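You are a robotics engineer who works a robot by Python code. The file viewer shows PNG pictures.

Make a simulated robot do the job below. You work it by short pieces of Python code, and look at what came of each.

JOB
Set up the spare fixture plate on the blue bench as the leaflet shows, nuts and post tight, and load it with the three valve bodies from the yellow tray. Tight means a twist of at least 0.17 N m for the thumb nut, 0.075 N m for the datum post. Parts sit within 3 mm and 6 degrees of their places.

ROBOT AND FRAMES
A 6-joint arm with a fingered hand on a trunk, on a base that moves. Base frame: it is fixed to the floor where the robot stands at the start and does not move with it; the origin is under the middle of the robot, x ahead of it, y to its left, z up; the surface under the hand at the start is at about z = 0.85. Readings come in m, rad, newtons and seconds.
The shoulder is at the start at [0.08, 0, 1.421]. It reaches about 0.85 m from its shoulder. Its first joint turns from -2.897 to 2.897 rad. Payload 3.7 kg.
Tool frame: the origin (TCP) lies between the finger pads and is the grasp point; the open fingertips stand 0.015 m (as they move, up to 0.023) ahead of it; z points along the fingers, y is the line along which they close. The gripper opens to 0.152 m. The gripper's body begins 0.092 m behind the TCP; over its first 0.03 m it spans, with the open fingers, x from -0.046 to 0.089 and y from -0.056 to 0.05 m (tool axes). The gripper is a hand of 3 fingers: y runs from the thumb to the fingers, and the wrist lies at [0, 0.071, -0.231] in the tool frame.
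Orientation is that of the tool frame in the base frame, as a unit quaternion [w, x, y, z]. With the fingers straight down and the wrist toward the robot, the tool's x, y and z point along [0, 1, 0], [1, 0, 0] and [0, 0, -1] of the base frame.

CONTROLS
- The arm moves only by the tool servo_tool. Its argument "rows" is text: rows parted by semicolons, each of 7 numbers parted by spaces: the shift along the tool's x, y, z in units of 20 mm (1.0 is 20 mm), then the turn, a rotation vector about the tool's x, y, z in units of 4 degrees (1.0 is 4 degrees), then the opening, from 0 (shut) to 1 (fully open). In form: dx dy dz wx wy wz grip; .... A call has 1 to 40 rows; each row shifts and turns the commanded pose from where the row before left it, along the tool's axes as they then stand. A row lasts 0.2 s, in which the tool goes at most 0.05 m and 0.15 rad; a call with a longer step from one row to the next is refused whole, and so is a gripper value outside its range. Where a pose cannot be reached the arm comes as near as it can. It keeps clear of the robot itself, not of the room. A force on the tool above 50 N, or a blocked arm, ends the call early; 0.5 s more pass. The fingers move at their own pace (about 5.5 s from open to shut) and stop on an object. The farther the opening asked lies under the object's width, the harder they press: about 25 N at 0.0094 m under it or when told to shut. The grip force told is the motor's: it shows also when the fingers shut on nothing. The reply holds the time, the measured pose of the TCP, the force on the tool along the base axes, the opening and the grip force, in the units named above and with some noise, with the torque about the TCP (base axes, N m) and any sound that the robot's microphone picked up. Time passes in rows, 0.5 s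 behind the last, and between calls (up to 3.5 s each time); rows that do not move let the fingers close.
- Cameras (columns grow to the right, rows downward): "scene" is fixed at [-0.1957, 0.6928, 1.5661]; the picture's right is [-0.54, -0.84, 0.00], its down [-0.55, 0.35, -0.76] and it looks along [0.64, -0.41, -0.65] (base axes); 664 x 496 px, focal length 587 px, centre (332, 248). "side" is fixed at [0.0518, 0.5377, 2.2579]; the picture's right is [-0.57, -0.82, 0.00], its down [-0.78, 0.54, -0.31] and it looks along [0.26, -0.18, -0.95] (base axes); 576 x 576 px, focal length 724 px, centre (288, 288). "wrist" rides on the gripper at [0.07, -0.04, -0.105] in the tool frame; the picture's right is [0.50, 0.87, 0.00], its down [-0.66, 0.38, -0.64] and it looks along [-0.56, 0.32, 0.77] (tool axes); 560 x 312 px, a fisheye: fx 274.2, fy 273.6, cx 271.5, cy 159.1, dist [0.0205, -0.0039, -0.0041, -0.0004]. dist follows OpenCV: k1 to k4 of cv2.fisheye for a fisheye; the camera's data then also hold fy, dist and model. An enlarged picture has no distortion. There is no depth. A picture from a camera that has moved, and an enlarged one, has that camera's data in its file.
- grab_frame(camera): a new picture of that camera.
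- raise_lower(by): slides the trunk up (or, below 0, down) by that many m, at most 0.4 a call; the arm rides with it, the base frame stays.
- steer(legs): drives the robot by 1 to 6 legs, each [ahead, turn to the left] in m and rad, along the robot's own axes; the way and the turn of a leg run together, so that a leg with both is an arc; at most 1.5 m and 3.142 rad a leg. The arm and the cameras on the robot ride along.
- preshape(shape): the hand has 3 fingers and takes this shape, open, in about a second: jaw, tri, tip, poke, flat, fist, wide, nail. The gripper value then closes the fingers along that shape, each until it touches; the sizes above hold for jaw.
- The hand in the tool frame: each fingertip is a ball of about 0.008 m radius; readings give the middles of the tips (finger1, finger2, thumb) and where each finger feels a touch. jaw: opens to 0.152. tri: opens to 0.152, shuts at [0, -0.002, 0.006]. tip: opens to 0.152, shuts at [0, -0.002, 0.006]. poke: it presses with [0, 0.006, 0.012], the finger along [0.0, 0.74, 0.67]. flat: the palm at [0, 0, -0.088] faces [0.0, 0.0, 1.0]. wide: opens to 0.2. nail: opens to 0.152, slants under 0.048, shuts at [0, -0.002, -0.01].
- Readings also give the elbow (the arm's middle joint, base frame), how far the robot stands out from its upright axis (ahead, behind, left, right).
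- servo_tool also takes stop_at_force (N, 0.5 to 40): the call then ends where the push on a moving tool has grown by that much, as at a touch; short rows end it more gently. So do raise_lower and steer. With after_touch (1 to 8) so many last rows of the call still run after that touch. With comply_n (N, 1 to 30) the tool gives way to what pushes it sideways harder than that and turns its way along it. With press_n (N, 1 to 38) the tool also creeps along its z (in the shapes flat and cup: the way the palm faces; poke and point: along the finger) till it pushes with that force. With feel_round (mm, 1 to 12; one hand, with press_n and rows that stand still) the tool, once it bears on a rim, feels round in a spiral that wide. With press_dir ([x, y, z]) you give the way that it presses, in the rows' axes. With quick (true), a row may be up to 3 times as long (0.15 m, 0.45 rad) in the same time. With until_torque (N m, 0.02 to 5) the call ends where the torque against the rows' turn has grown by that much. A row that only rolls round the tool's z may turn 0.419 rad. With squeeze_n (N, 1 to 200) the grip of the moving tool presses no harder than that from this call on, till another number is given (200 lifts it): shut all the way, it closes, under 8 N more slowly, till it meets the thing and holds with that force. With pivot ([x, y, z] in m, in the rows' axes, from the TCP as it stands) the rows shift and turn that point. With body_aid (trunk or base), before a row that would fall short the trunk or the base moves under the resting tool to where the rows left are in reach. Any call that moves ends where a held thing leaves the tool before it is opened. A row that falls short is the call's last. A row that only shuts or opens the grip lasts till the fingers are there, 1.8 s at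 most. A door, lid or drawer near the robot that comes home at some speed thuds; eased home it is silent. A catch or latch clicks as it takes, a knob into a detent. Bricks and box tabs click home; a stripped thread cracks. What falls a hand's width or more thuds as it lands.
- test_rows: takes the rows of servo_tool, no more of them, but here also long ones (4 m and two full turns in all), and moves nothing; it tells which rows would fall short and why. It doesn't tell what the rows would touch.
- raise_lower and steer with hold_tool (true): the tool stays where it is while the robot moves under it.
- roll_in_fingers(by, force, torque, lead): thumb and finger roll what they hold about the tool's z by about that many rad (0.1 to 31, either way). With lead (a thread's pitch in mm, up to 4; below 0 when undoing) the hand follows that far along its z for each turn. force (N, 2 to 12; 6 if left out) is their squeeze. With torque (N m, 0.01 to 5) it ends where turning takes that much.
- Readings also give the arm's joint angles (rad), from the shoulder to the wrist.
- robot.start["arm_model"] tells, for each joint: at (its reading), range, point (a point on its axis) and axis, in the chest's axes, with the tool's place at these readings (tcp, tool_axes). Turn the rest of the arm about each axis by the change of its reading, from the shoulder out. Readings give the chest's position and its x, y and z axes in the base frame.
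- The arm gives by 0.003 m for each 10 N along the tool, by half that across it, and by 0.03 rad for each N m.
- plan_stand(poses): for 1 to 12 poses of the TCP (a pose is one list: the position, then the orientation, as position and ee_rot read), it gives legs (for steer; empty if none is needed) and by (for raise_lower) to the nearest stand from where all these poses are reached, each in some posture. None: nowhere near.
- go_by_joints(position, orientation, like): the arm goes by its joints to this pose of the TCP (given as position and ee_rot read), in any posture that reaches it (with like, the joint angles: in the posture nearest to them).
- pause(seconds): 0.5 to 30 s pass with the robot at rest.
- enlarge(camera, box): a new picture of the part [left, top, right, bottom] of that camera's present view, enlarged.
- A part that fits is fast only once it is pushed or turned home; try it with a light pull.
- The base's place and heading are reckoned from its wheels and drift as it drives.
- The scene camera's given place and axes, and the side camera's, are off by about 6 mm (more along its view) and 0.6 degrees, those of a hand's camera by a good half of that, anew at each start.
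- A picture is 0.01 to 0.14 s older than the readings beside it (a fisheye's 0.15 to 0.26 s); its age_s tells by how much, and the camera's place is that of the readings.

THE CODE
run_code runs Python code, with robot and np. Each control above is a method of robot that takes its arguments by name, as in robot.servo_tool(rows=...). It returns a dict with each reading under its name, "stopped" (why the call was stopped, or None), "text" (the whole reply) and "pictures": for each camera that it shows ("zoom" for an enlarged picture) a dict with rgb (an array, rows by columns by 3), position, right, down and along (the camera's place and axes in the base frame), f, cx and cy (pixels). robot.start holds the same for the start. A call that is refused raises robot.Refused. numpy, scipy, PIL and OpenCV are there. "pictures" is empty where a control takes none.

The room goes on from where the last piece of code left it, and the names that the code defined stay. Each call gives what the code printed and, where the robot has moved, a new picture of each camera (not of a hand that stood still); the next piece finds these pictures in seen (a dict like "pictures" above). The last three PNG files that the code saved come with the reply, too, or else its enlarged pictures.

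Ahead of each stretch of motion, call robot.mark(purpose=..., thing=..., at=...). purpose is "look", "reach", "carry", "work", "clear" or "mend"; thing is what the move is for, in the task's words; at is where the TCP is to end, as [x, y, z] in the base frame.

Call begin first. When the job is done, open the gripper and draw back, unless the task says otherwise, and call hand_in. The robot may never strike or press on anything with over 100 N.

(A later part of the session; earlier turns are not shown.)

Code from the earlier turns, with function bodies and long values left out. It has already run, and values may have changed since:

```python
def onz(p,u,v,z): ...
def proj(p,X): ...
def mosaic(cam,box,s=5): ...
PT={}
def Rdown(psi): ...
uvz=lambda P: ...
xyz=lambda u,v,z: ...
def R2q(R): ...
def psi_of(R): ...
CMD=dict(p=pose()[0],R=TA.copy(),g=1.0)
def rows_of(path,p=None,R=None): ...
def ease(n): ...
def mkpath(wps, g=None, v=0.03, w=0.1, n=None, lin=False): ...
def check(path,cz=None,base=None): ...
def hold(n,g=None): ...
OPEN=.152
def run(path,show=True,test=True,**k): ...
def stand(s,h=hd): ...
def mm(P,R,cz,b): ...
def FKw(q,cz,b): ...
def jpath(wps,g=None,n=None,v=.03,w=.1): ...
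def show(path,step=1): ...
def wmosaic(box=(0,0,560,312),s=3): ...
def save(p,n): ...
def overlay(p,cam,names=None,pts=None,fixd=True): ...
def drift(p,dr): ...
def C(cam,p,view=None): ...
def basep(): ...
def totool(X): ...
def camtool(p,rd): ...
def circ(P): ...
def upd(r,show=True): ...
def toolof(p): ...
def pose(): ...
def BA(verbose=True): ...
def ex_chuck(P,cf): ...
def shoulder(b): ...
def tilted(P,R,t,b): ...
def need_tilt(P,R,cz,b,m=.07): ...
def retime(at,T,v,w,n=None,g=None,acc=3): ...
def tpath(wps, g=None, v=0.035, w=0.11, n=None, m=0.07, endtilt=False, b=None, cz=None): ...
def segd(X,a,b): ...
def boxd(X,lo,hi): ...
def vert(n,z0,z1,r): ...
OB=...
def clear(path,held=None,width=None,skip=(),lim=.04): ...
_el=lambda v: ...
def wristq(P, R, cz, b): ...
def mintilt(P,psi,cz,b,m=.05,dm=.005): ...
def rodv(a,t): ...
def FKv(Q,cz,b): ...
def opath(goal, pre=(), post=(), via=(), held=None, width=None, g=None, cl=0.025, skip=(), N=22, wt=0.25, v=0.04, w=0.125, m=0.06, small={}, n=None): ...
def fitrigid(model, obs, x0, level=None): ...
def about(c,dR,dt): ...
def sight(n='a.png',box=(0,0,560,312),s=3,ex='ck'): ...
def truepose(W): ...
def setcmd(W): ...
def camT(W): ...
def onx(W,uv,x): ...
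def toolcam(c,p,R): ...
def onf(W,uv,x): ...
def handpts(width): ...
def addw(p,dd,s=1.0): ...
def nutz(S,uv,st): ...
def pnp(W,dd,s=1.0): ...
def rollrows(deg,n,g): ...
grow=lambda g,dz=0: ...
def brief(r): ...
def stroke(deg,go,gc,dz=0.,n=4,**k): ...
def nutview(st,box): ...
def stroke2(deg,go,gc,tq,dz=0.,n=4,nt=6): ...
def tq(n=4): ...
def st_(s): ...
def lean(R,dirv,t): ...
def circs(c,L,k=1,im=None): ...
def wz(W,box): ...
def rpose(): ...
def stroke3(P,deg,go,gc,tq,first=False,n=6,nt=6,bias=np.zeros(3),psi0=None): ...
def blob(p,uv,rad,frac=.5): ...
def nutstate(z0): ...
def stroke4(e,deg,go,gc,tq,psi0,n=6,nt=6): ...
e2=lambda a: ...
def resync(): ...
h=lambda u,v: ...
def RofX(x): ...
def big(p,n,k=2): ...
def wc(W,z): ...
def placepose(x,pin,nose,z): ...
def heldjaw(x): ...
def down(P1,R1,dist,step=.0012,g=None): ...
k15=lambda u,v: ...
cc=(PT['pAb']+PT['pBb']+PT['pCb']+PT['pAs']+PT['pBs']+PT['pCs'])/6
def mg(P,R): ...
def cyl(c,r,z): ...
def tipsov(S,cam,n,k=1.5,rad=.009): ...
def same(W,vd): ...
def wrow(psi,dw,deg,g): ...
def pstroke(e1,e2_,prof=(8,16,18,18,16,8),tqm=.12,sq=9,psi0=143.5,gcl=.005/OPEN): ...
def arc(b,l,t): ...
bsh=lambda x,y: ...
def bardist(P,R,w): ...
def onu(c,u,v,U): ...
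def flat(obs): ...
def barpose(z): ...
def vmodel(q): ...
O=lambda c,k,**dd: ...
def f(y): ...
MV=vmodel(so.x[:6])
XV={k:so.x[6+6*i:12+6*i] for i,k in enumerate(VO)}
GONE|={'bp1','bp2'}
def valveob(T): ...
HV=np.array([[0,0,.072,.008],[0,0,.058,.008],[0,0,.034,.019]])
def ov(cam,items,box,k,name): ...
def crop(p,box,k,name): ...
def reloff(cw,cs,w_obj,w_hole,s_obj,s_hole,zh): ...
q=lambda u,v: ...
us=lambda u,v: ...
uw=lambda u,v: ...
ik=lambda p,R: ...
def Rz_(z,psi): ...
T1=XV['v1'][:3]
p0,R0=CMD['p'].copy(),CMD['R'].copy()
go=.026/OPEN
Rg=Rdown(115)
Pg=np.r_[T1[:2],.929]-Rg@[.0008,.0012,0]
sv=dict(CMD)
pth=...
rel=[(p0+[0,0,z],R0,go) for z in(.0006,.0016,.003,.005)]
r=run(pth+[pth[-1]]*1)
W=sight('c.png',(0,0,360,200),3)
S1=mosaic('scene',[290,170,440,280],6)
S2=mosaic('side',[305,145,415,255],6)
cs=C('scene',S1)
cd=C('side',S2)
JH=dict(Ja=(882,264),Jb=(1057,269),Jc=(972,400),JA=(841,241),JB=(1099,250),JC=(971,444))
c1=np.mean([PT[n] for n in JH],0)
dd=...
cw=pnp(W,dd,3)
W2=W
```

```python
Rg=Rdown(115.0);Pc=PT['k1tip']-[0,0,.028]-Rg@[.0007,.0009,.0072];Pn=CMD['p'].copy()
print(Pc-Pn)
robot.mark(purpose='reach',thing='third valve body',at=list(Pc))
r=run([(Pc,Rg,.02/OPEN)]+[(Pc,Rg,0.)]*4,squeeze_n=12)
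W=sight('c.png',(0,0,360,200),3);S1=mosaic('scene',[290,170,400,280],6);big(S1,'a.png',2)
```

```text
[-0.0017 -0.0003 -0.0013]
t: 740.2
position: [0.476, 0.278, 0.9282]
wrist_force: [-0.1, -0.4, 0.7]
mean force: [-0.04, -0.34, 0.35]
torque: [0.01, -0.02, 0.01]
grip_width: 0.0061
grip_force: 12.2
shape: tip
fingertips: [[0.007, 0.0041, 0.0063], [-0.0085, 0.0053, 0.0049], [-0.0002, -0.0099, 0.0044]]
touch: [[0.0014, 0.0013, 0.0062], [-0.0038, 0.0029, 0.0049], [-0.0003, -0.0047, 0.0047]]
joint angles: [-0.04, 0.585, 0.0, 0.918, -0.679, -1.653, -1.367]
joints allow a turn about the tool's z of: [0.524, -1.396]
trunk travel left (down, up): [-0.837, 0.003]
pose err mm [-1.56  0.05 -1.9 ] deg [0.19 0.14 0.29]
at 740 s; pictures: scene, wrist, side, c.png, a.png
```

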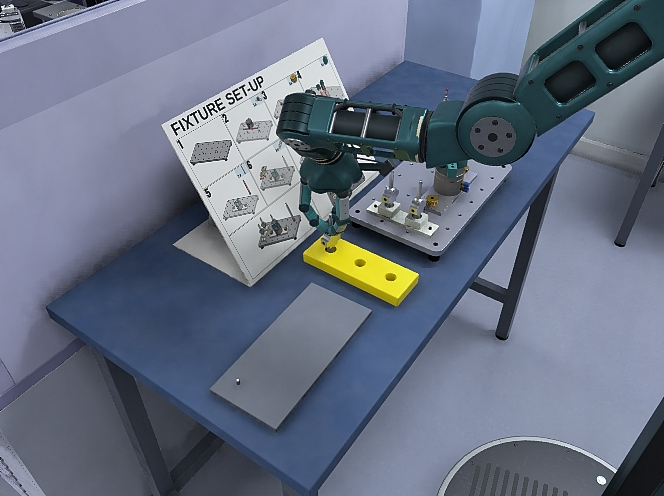

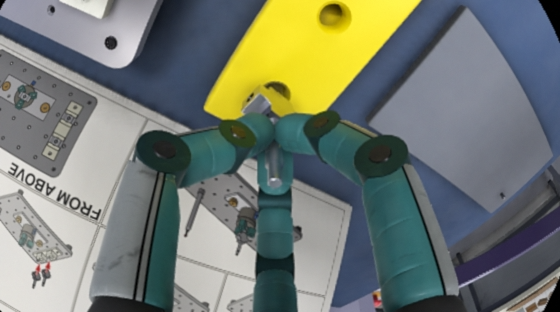

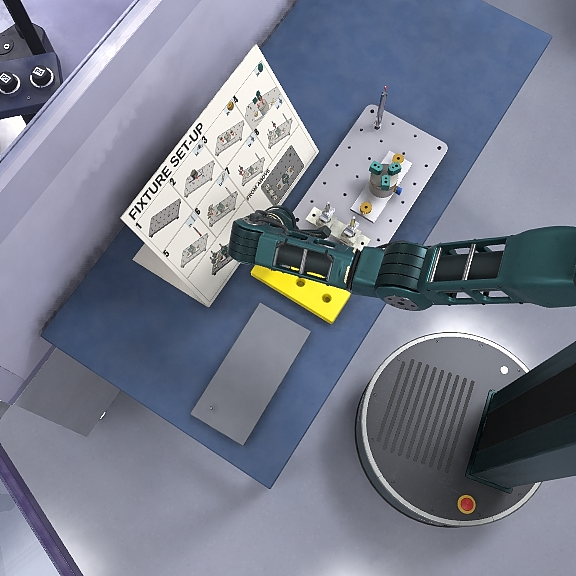

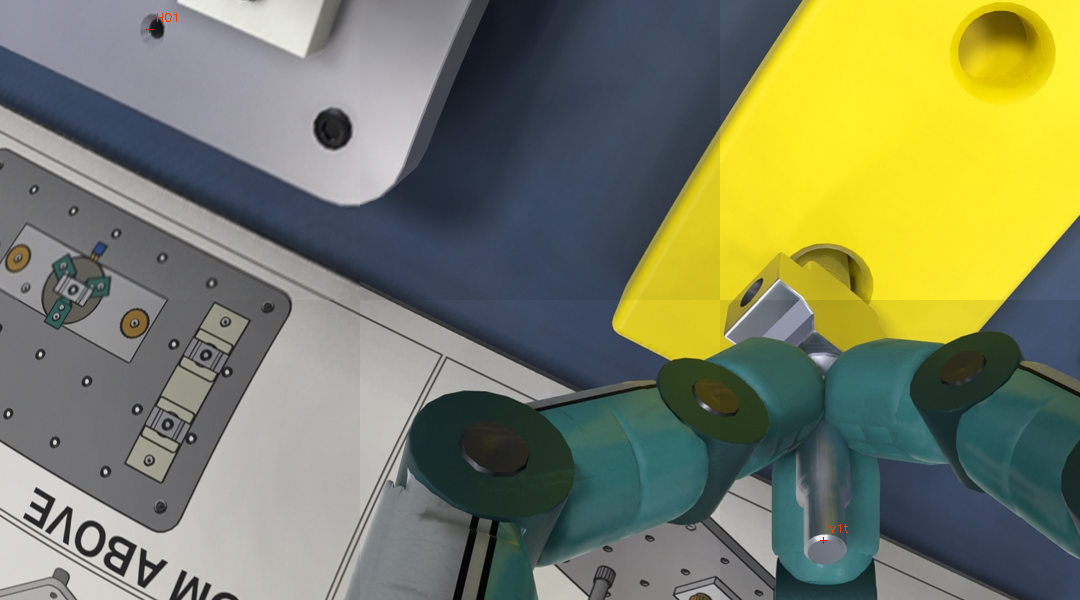

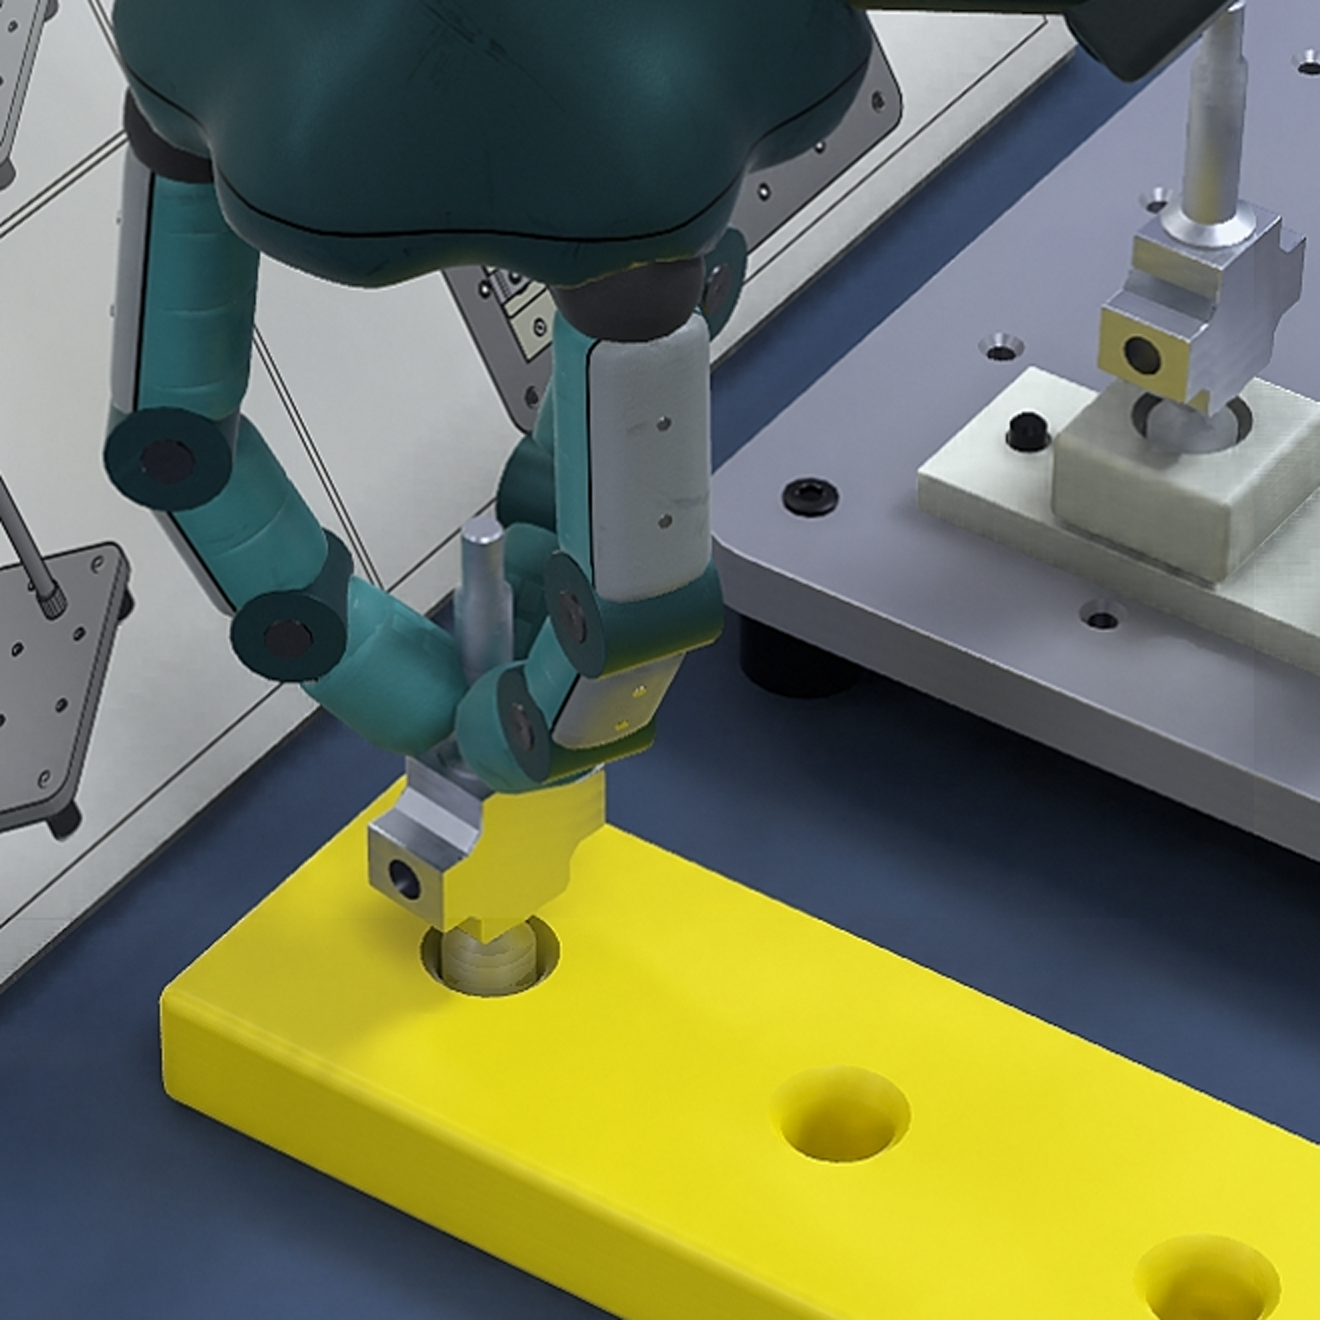

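```python
cs=C('scene',S1);c2=C('wrist',W2,W2['view'])
PT['kt1']=onz(c2,1009,42,.871);PT['kt2']=onz(c2,623,311,.869)
cw=pnp(W,dict(H01=(152,28),kt1=(1002,53),kt2=(612,325),ksc=(334,128)),3)
x4,J4=fitrigid(MV,O(cw,1,tip=(825,551),om=(751,293),amp=(780,279),amm=(724,335),bmp=(781,253),tmp=(815,329))+O(cs,2,tip=(483,528),op=(404,879),apm=(368,824),app=(443,876),bpm=(369,882),bpp=(444,935)),XV['v1'])
print(J4['tip'],CMD['R'].T@(J4['tip']-CMD['p']))
OB.pop('v1',None);GONE.add('v1t');CJ=np.array([.49435,-.00935,.9554])
x4l=x4.copy();x4l[3:5]*=.8
Ph,Rh=placepose(x4l,CJ,112.35,.9554+.094+.005);print(Ph,psi_of(Rh),Rh[:,2])
pa,Ra=CMD['p'].copy(),CMD['R'].copy()
pth=opath((Ph+[0,0,.012],Rh),pre=[(pa+[0,0,.012],Ra),(pa+[0,0,.028],Ra)],post=[(Ph,Rh)],via=[(xyz(.555,-.064,1.02),Rdown(120))],held=HV,v=.03,small={'bar':.02,'tray':.012,'w1':.022,'chuck':.012})
show(pth);clear(pth,HV,.006)
print([(uvz(P-[0,0,.069]).round(3)) for P,R,g in pth])
```

```text
pnp max res 0.7 vd [-0.0007  0.0001  0.0003 -0.0008 -0.0019  0.0002] tool [0.4804 0.2712 0.9274] psi 115.21 z [-0.0009  0.0032 -1.    ]
fit res [ 0.3 -0.8  1.6 -0.2 -0.8  0.1 -0.2  0.4 -0.1 -1.5 -0.4  1.6 -0.2  0.6
  0.7 -0.2 -0.4  0.2 -0.3 -1.6 -0.   1.2 -0.3 -1. ] tilt [-0.56 -0.22] yaw 103.0
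[0.4812 0.2724 0.9513] [-0.0012  0.0008 -0.0239]
[ 0.4937 -0.0105  1.0305] 124.56082103525735 [-0.0058  0.0101 -0.9999]
[0.547 0.069 0.933] psi 115 tilt 0 0.34
[0.547 0.069 0.947] psi 115 tilt 0 0.3
[0.549 0.055 0.962] psi 116 tilt 0 0.27
[0.551 0.029 0.972] psi 116 tilt 0 0.27
[0.553 0.004 0.982] psi 117 tilt 0 0.28
[ 0.554 -0.021  0.992] psi 118 tilt 0 0.29
[ 0.554 -0.047  1.002] psi 119 tilt 0 0.3
[ 0.552 -0.072  1.012] psi 120 tilt 0 0.31
[ 0.543 -0.096  1.022] psi 120 tilt 0 0.31
[ 0.528 -0.117  1.031] psi 121 tilt 0 0.31
[ 0.511 -0.137  1.039] psi 122 tilt 0 0.3
[ 0.493 -0.156  1.046] psi 123 tilt 0 0.29
[ 0.474 -0.176  1.049] psi 124 tilt 0 0.3
[ 0.458 -0.192  1.046] psi 124 tilt 0 0.32
[ 0.453 -0.197  1.036] psi 125 tilt 1 0.35
[ 0.453 -0.197  1.031] psi 125 tilt 1 0.37
clearance {'table': (-0.003, 0, 41), 'tray': (-0.008, 0, 41), 'bar': (0.026, 6, 41), 'w1': (0.021, 8, 41), 'chuck': (-0.005, 15, 41)}
[array([0.547, 0.069, 0.864]), array([0.547, 0.069, 0.878]), array([0.549, 0.055, 0.893]), array([0.551, 0.029, 0.903]), array([0.553, 0.004, 0.913]), array([ 0.554, -0.021,  0.923]), array([ 0.554, -0.047,  0.933]), array([ 0.552, -0.072,  0.943]), array([ 0.543, -0.096,  0.953]), array([ 0.528, -0.117,  0.962]), array([ 0.511, -0.137,  0.97 ]), array([ 0.493, -0.156,  0.977]), array([ 0.474, -0.176,  0.98 ]), array([ 0.458, -0.192,  0.977]), array([ 0.453, -0.197,  0.967]), array([ 0.453, -0.197,  0.962])]
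at 740 s; pictures: none, as the robot has not moved
```

```python
pth=opath((Ph+[0,0,.012],Rh),pre=[(pa+[0,0,.016],Ra),(pa+[0,0,.037],Ra)],post=[(Ph,Rh)],via=[(xyz(.555,-.064,1.02),Rdown(120))],held=HV,v=.03,small={'bar':.02,'tray':.012,'w1':.023,'chuck':.012})
clear(pth,HV,.006);print([(uvz(P-[0,0,.069]).round(3)) for P,R,g in pth[:4]])
robot.mark(purpose='carry',thing='third valve body',at=list(Ph))
r=run(pth+[pth[-1]]*2)
W=sight('c.png',(100,0,460,270),3,ex='ckJ');S1=mosaic('scene',[395,95,505,205],6);big(S1,'a.png',2)
crop(W,[400,130,650,380],4,'b.png')
```

```text
clearance {'table': (-0.003, 0, 41), 'tray': (-0.008, 0, 41), 'w1': (0.022, 8, 43), 'bar': (0.031, 6, 41), 'chuck': (-0.005, 15, 41)}
[array([0.547, 0.069, 0.864]), array([0.547, 0.069, 0.879]), array([0.548, 0.062, 0.898]), array([0.551, 0.036, 0.907])]
t: 743.9
position: [0.4915, -0.0033, 1.0311]
wrist_force: [0.0, -0.6, 0.2]
mean force: [0.47, -0.27, -0.48]
torque: [0.04, -0.01, -0.01]
grip_width: 0.0061
grip_force: 12.1
shape: tip
fingertips: [[0.007, 0.0041, 0.0063], [-0.0085, 0.0053, 0.0049], [-0.0002, -0.0099, 0.0044]]
touch: [[0.0019, 0.0016, 0.0055], [-0.0044, 0.0021, 0.0051], [0.0001, -0.0043, 0.0049]]
joint angles: [0.607, 0.318, 0.0, 1.773, -0.553, -1.644, -2.342]
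joints allow a turn about the tool's z of: [0.698, -0.698]
trunk travel left (down, up): [-0.837, 0.003]
pose err mm [0.4  1.2  1.68] deg [-0.19  0.01 -0.05]
at 744 s; pictures: scene, wrist, side, c.png, a.png, b.png
```

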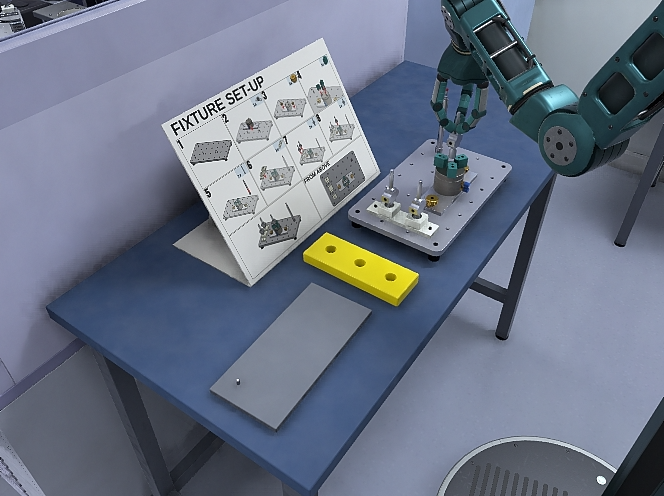

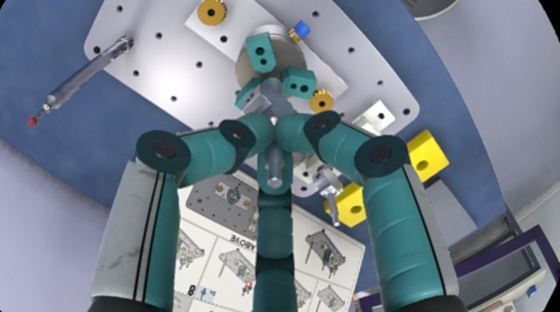

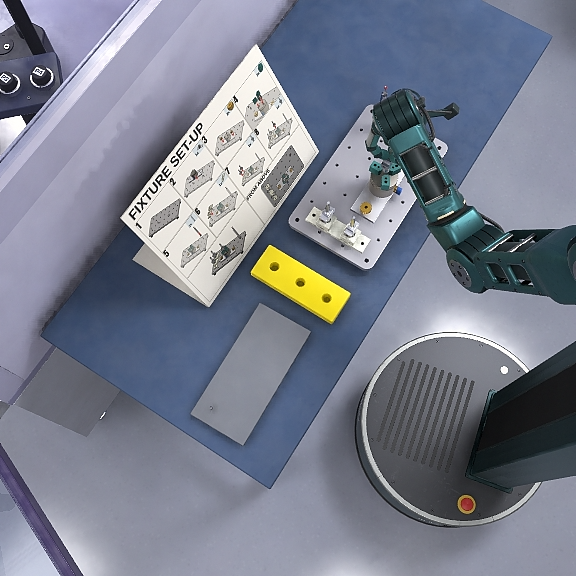

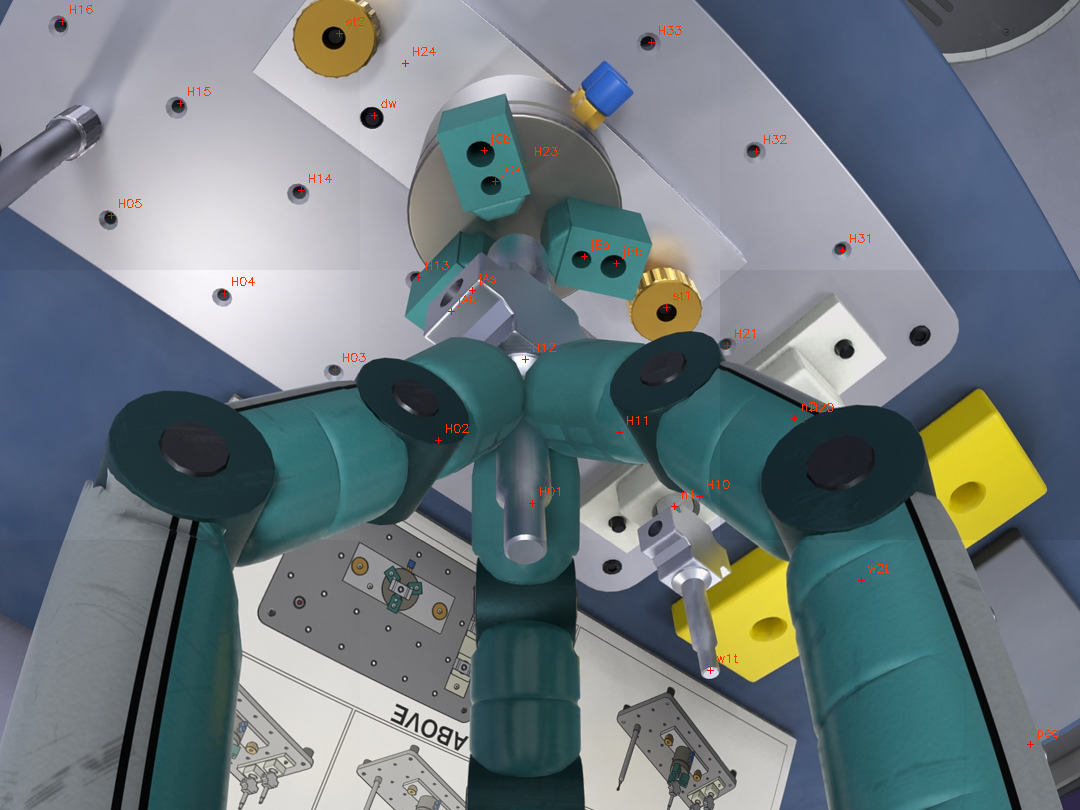

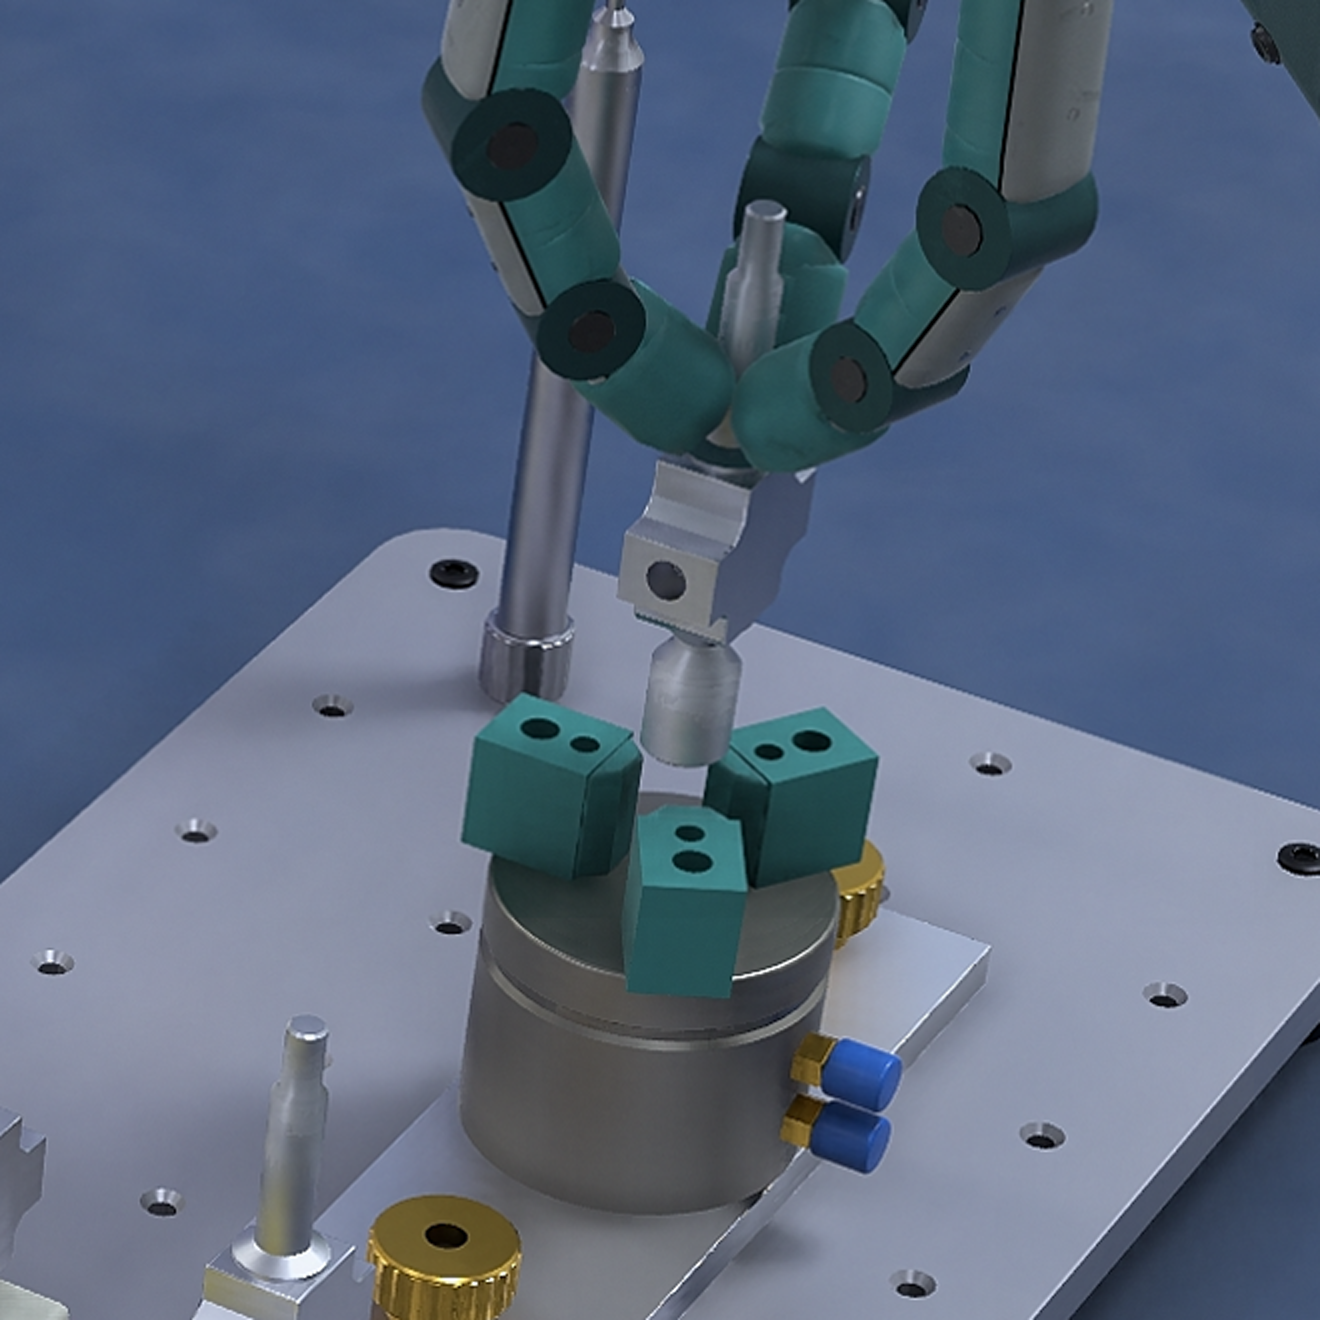

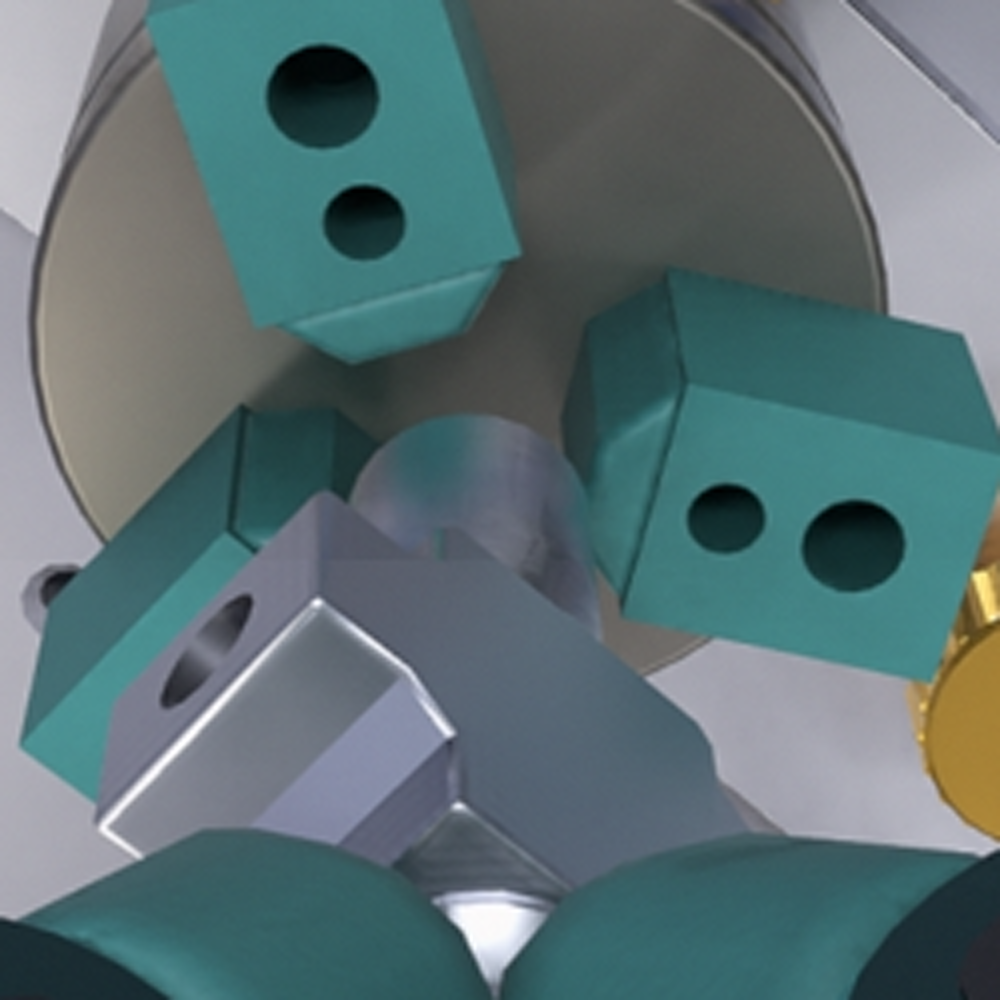

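```python
cs=C('scene',S1);uw=lambda u,v:np.array([400+u/4,130+v/4])
cw=pnp(W,dict(H16=(59,25),H15=(177,107),H05=(108,220),H14=(298,194),H04=(222,297),H03=(333,372),H33=(649,43),H32=(754,152),H31=(841,251),w1t=(709,673),Jb=uw(364,222),JB=uw(323,97),Jc=uw(726,518),JC=uw(854,546)),3)
SJ=dict(Ja=(585,744),JA=(540,728),Jb=(768,751),JB=(812,741),Jc=(689,833),JC=(692,862))
cS=np.mean([onz(cs,u/2,v/2,.9554) for u,v in SJ.values()],0);print(cS,c1)
x4,J4=fitrigid(MV,O(cw,1,tip=(525,550),om=uw(206,652),amp=uw(319,602),amm=uw(99,827),bmp=uw(325,490),tmp=uw(459,804))+O(cs,2,tip=(767,210),op=(666,579),apm=(625,532),app=(719,565),bpm=(617,596),bpp=(711,628))+[(cw,'bot',uw(470,523)),(cs,'bot',np.array([685,743])/2)],np.r_[Ph+[0,0,.024],0,0,1.96])
print(J4['tip'],J4['bot']-c1)
d=reloff(cw,cs,uw(470,523),proj(cw,c1),(685/2,743/2),proj(cs,cS),.9554)
crop(S1,[290,310,400,440],8,'b.png')
q0=ik(CMD['p'],CMD['R'])
for dv in([0,0,-.001],[.001,0,0],[0,.001,0]):print(dv,((ik(CMD['p']+dv,CMD['R'])-q0)*1000).round(2))
print((np.diff([ik(P,R) for P,R,g in pth[-5:]],axis=0)*1000).round(1))
Pq,Rq=FKv(np.vstack([q0,q0+.001*np.eye(6)]),1.477,basep());Bq=Pq+Rq@np.array([0,0,.07]);print(((Bq[1:]-Bq[0])*1000).round(2))
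```

```text
pnp max res 1.9 vd [ 0.0004 -0.001   0.0002  0.0001  0.0007  0.003 ] tool [ 0.4934 -0.0096  1.0314] psi 124.40 z [-0.0082  0.0078 -0.9999]
[ 0.4945 -0.0095  0.9554] [ 0.4944 -0.0095  0.9554]
fit res [ 1.  -0.1  1.2  0.8 -0.7 -0.6 -0.6 -0.2 -0.5 -0.  -0.1  0.1 -0.5 -0.7
  0.6  0.   0.7 -0.6 -0.3 -2.1 -0.1  0.5 -1.4 -0.4  0.1 -1.2 -0.8  2.2] tilt [-0.06 -0.03] yaw 112.55
[ 0.4939 -0.0084  1.0553] [-0.0004  0.001   0.0059]
offset mm [-0.46  0.81  6.7 ] [0.0001, 0.0001]
[0, 0, -0.001] [ 0.   -1.08 -2.37  0.13  2.94  1.83]
[0.001, 0, 0] [ 0.01  2.71 -4.27  0.06  1.33  0.82]
[0, 0.001, 0] [-2.59  0.01 -0.02 -1.14 -1.18  1.92]
[[ 62.4 -33.3  68.6  30.1   8.2 -74.6]
 [ 59.4 -30.3  38.6  35.6  22.2 -54.3]
 [ 19.1 -18.9 -11.5  14.8  34.   -0.4]
 [  0.   -6.2 -13.1   0.7  16.5  10.1]]
[[-0.06 -0.42 -0.  ]
 [ 0.52  0.    0.42]
 [ 0.2   0.    0.28]
 [ 0.03  0.28 -0.05]
 [ 0.28 -0.06  0.05]
 [ 0.11  0.08 -0.  ]]
at 744 s; pictures: b.png
```

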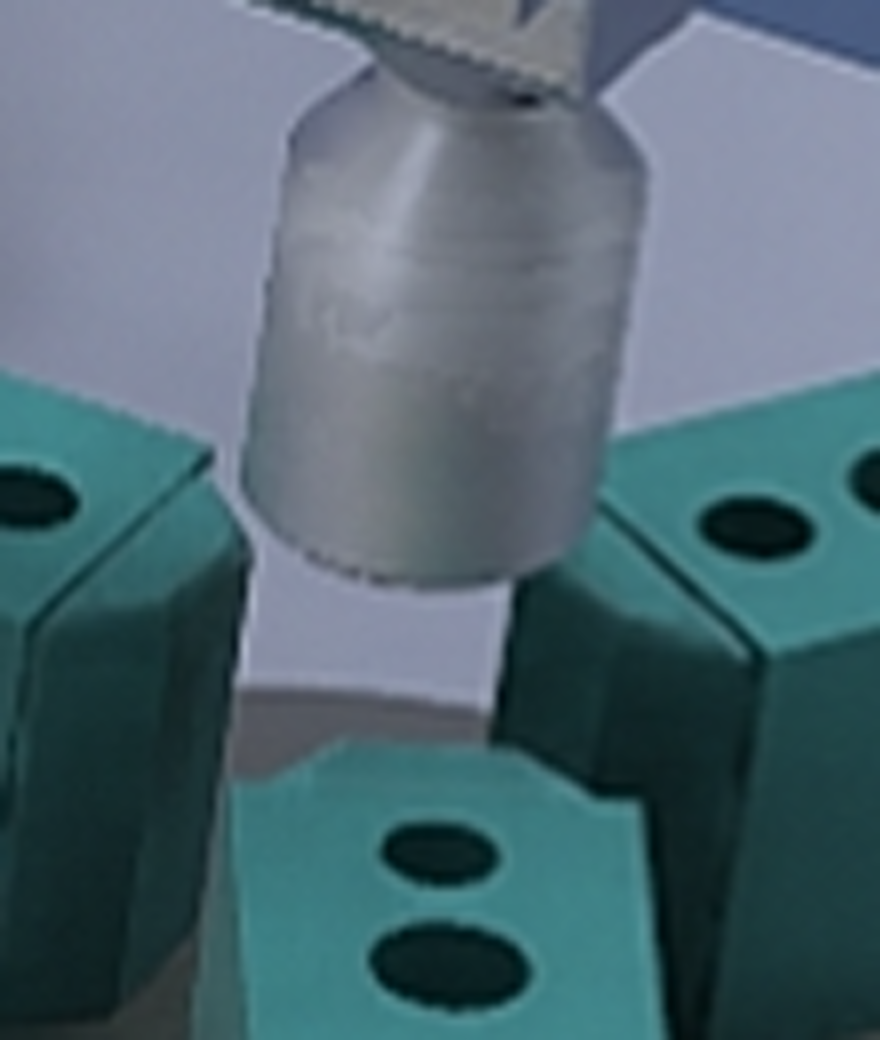

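```python
P1=CMD['p']+[.0004,-.0009,0];R1=CMD['R'].copy()
zs=[.0012,.003,.0045,.0057,.0068,.008,.0095]+list(np.arange(.0113,.024,.002))+[.0248,.026,.027,.028,.029,.030]
pth=[(P1-[0,0,z],R1,0.) for z in zs]
robot.mark(purpose='carry',thing='third valve body',at=list(P1-[0,0,.026]))
r=run(pth,stop_at_force=2.5)
print(pose()[0],P1)
W=sight('c.png',(100,0,460,270),3,ex='ckJj');S1=mosaic('scene',[395,95,505,205],6);big(S1,'a.png',2)
```

```text
t: 748.2
position: [0.4913, -0.0057, 1.0063]
wrist_force: [-0.1, -0.3, 0.7]
torque: [-0.01, -0.01, 0.01]
grip_width: 0.0055
grip_force: 12.3
shape: tip
fingertips: [[0.007, 0.0041, 0.0063], [-0.0085, 0.0053, 0.0049], [-0.0002, -0.0099, 0.0044]]
touch: [[0.0017, 0.0011, 0.0069], [-0.0038, 0.0022, 0.0047], [0.0, -0.0034, 0.0047]]
joint angles: [0.613, 0.291, 0.0, 1.71, -0.55, -1.566, -2.299]
joints allow a turn about the tool's z of: [0.873, -0.698]
trunk travel left (down, up): [-0.837, 0.003]
stopped in row 19: the force on the tool changed by as much as was asked; the commanded pose now lies on the row's line, as far along as the tool got
pose err mm [ 0.61 -1.38  3.95] deg [-0.01 -0.18  0.06]
STOPPED stopped in row 19: the force on the tool changed by as much as was asked; the commanded pose now lies on the row's line, as far along as the tool got
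[ 0.4944 -0.0119  1.0054] [ 0.4938 -0.0105  1.0314]
at 748 s; pictures: scene, wrist, side, c.png, a.png
```

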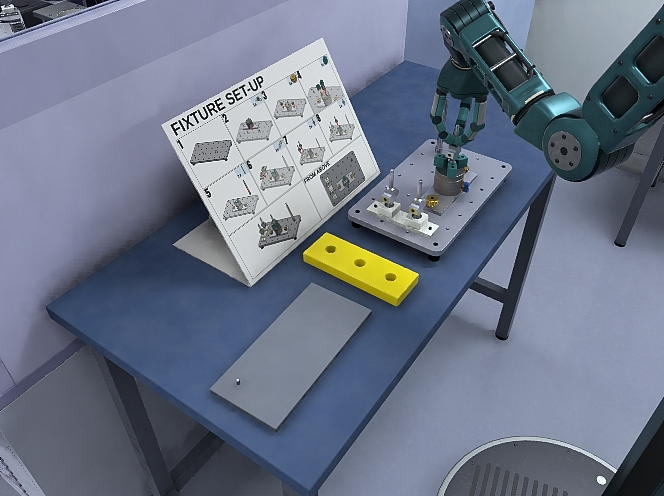

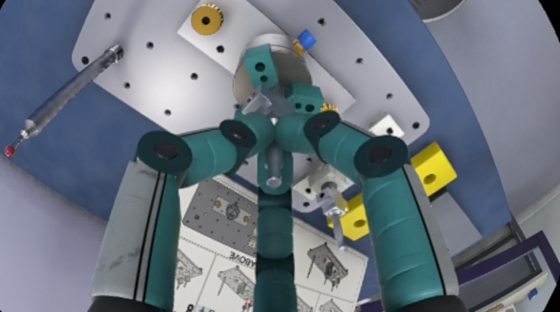

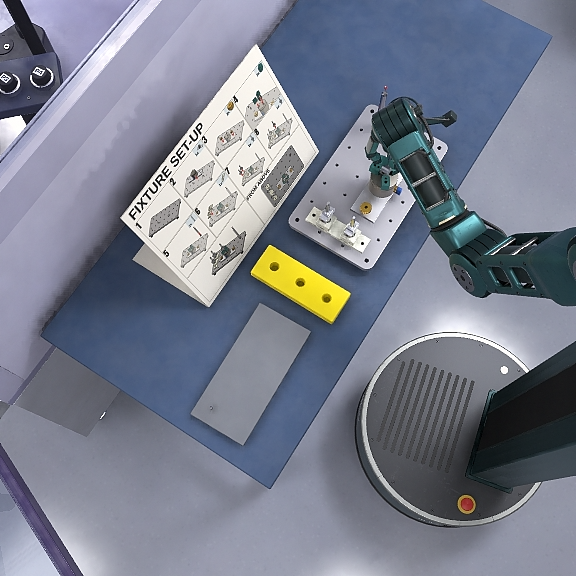

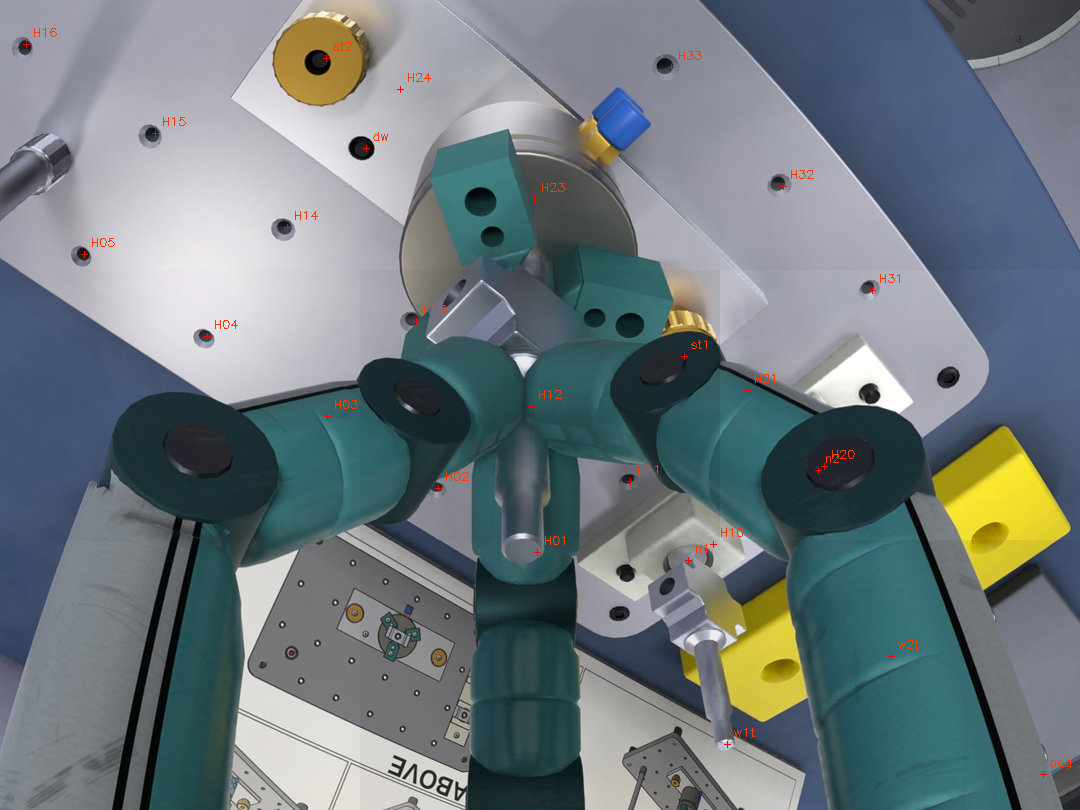

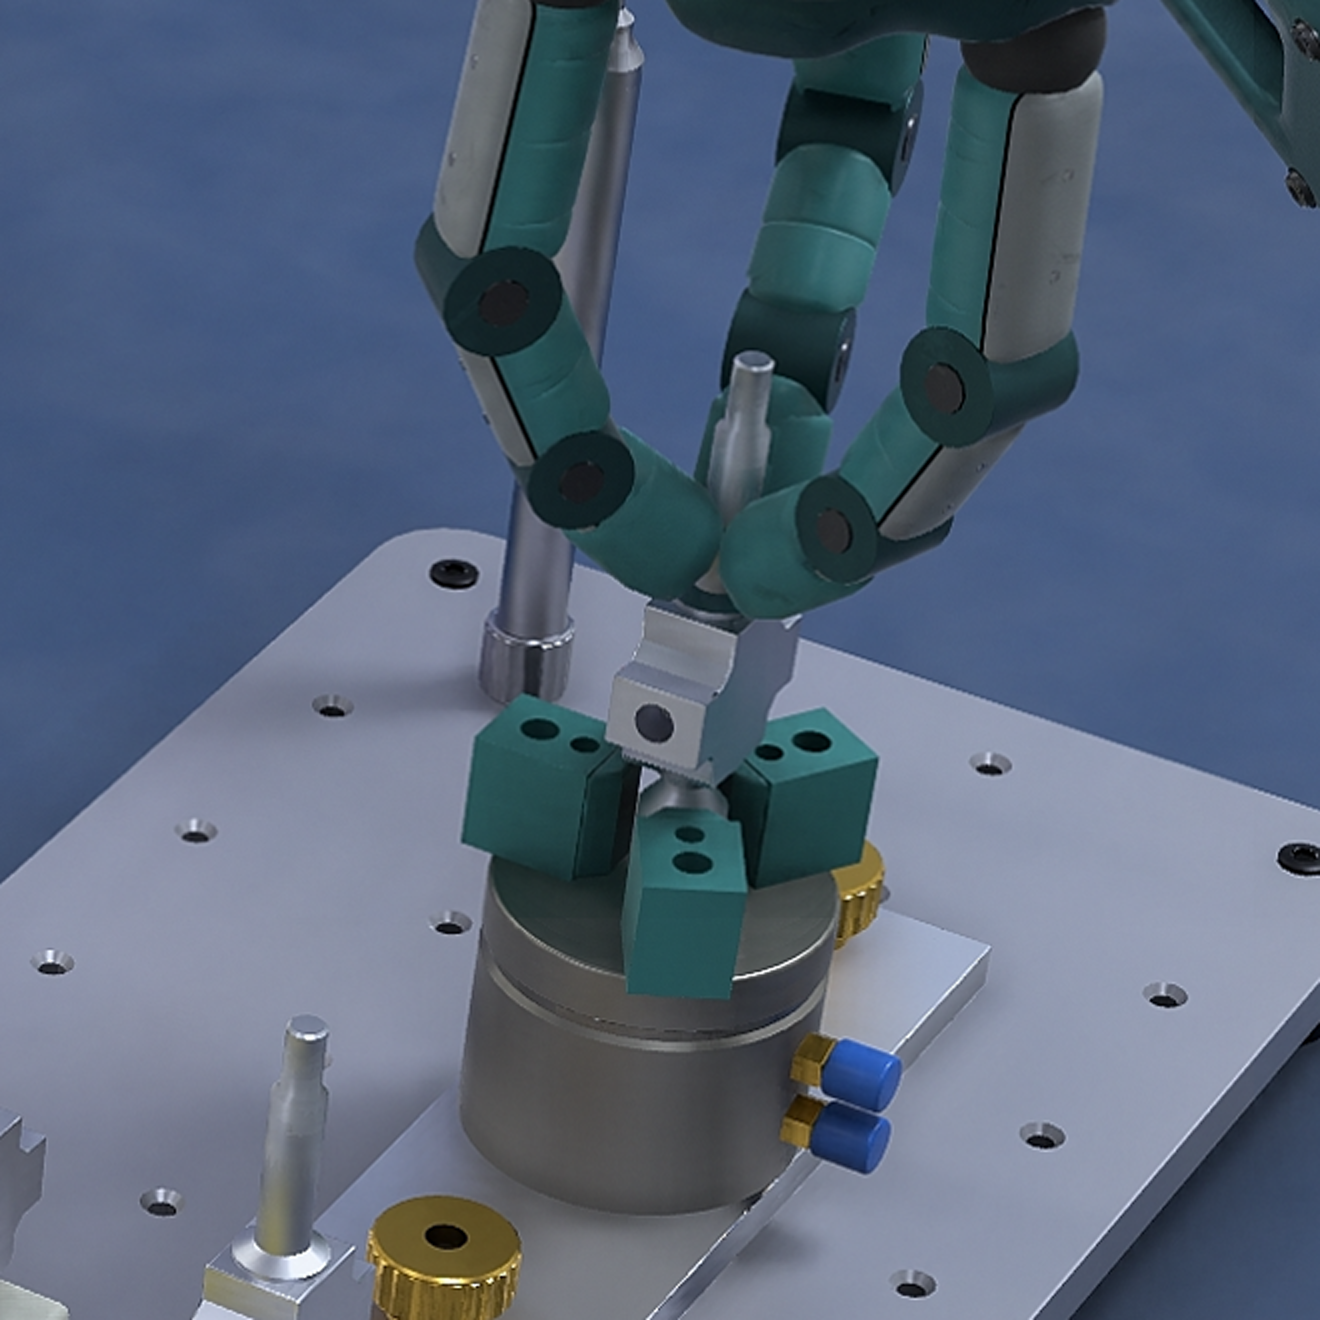

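```python
cs=C('scene',S1)
cw=pnp(W,dict(H16=(22,47),H15=(150,136),H05=(81,257),H14=(283,229),H04=(204,338),H33=(666,66),H32=(779,184),H31=(869,289),w1t=(725,745),Jb=(492,237),JB=(480,201),Jc=(594,318),JC=(630,325)),3)
x4,J4=fitrigid(MV,O(cw,1,tip=(522,547),om=(454,293),amp=(484,281),amm=(427,335),bmp=(485,254),tmp=(518,331))+O(cs,2,tip=(754,361),op=(654,722),apm=(614,675),app=(707,708),bpm=(605,738),bpp=(699,770)),x4)
print(J4['tip'],J4['bot'],c1)
OB['w3']=valveob(J4['tip']);PT['w3t']=J4['tip'].copy()
p0,R0=CMD['p'].copy(),CMD['R'].copy()
for uvv in([.42,-.28,1.10],[.40,-.30,1.10],[.44,-.27,1.12],[.40,-.34,1.11],[.38,-.36,1.10],[.453,-.197,1.13]):
    print(uvv,[mm(xyz(*uvv),Rdown(ps),1.477,basep()) for ps in(115,125,135)])
```

```text
pnp max res 1.6 vd [ 0.0011 -0.0004  0.0001 -0.0007  0.0001  0.0035] tool [ 0.4933 -0.0115  1.0051] psi 124.32 z [-0.0069  0.0092 -0.9999]
fit res [ 0.5  0.6  2.4  0.7 -1.7 -1.5  0.3  0.9  0.1 -1.1 -1.2 -0.4  0.3 -0.4
  0.5  0.3  0.5 -0.1 -0.7 -1.4  0.1  0.9 -2.   0.2] tilt [1.19 0.68] yaw 112.45
[ 0.494  -0.0111  1.0291] [ 0.4929 -0.0091  0.9351] [ 0.4944 -0.0095  0.9554]
[0.42, -0.28, 1.1] [' 0.23', ' 0.28', ' 0.25']
[0.4, -0.3, 1.1] [' 0.25', ' 0.30', ' 0.20']
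[0.44, -0.27, 1.12] [' 0.18', ' 0.23', ' 0.27']
[0.4, -0.34, 1.11] [' 0.29', ' 0.30', ' 0.15']
[0.38, -0.36, 1.1] [' 0.34', ' 0.26', ' 0.11']
[0.453, -0.197, 1.13] [' 0.04', ' 0.10', ' 0.15']
at 748 s; pictures: none, as the robot has not moved
```

```python
go=.03/OPEN
rel=[(p0+[0,0,z],R0,go) for z in(.0004,.0012,.0027,.005)]
Pe=xyz(.385,-.285,1.135);Re=Rdown(124);print(mm(Pe,Re,1.477,basep()))
sv=dict(CMD);CMD['p']=rel[-1][0]
pth=opath((Pe,Re),pre=[(p0+[0,0,.028],R0),(p0+[0,0,.055],R0)],g=go,width=.03,v=.03,small={'w3':.02})
CMD.update(sv);show(pth);clear(pth,width=.03)
```

```text
0.15
[ 0.452 -0.198  1.015] psi 124 tilt 1 0.41
[ 0.452 -0.198  1.029] psi 124 tilt 1 0.37
[ 0.452 -0.198  1.051] psi 124 tilt 1 0.31
[ 0.444 -0.208  1.069] psi 124 tilt 0 0.27
[ 0.431 -0.225  1.083] psi 124 tilt 0 0.25
[ 0.419 -0.242  1.098] psi 124 tilt 0 0.22
[ 0.406 -0.258  1.112] psi 124 tilt 0 0.19
[ 0.394 -0.273  1.124] psi 124 tilt 0 0.17
[ 0.388 -0.282  1.132] psi 124 tilt 0 0.15
[ 0.385 -0.285  1.135] psi 124 tilt 0 0.15
clearance {'w3': (0.009, 0, 12)}
at 748 s; pictures: none, as the robot has not moved
```

```python
robot.mark(purpose='clear',thing='third valve body',at=list(Pe))
r=run(rel,False);assert r['grip_width']>.02
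r=run(pth+[pth[-1]])
S1=mosaic('scene',[335,75,525,265],6);save(S1['rgb'],'a.png');S2=mosaic('side',[275,80,465,280],6);save(S2['rgb'],'b.png')
S3=mosaic('scene',[300,130,400,230],6);big(S3,'c.png',2)
```

```text
pose err mm [-0.53 -0.63  0.35] deg [-0.08 -0.05  0.23]
t: 752.8
position: [0.4622, -0.1112, 1.1359]
wrist_force: [-0.6, 0.1, -0.9]
torque: [0.02, 0.0, 0.03]
grip_width: 0.0314
grip_force: 0.0
shape: tip
fingertips: [[0.0201, 0.0131, 0.0057], [-0.0192, 0.0106, 0.0056], [0.0004, -0.023, 0.006]]
joint angles: [0.895, 0.443, 0.0, 2.025, -0.442, -1.861, -2.721]
joints allow a turn about the tool's z of: [0.349, -0.349]
trunk travel left (down, up): [-0.837, 0.003]
pose err mm [ 0.47 -0.19  0.62] deg [-0.21  0.02  0.41]
at 753 s; pictures: scene, wrist, side, a.png, b.png, c.png
```

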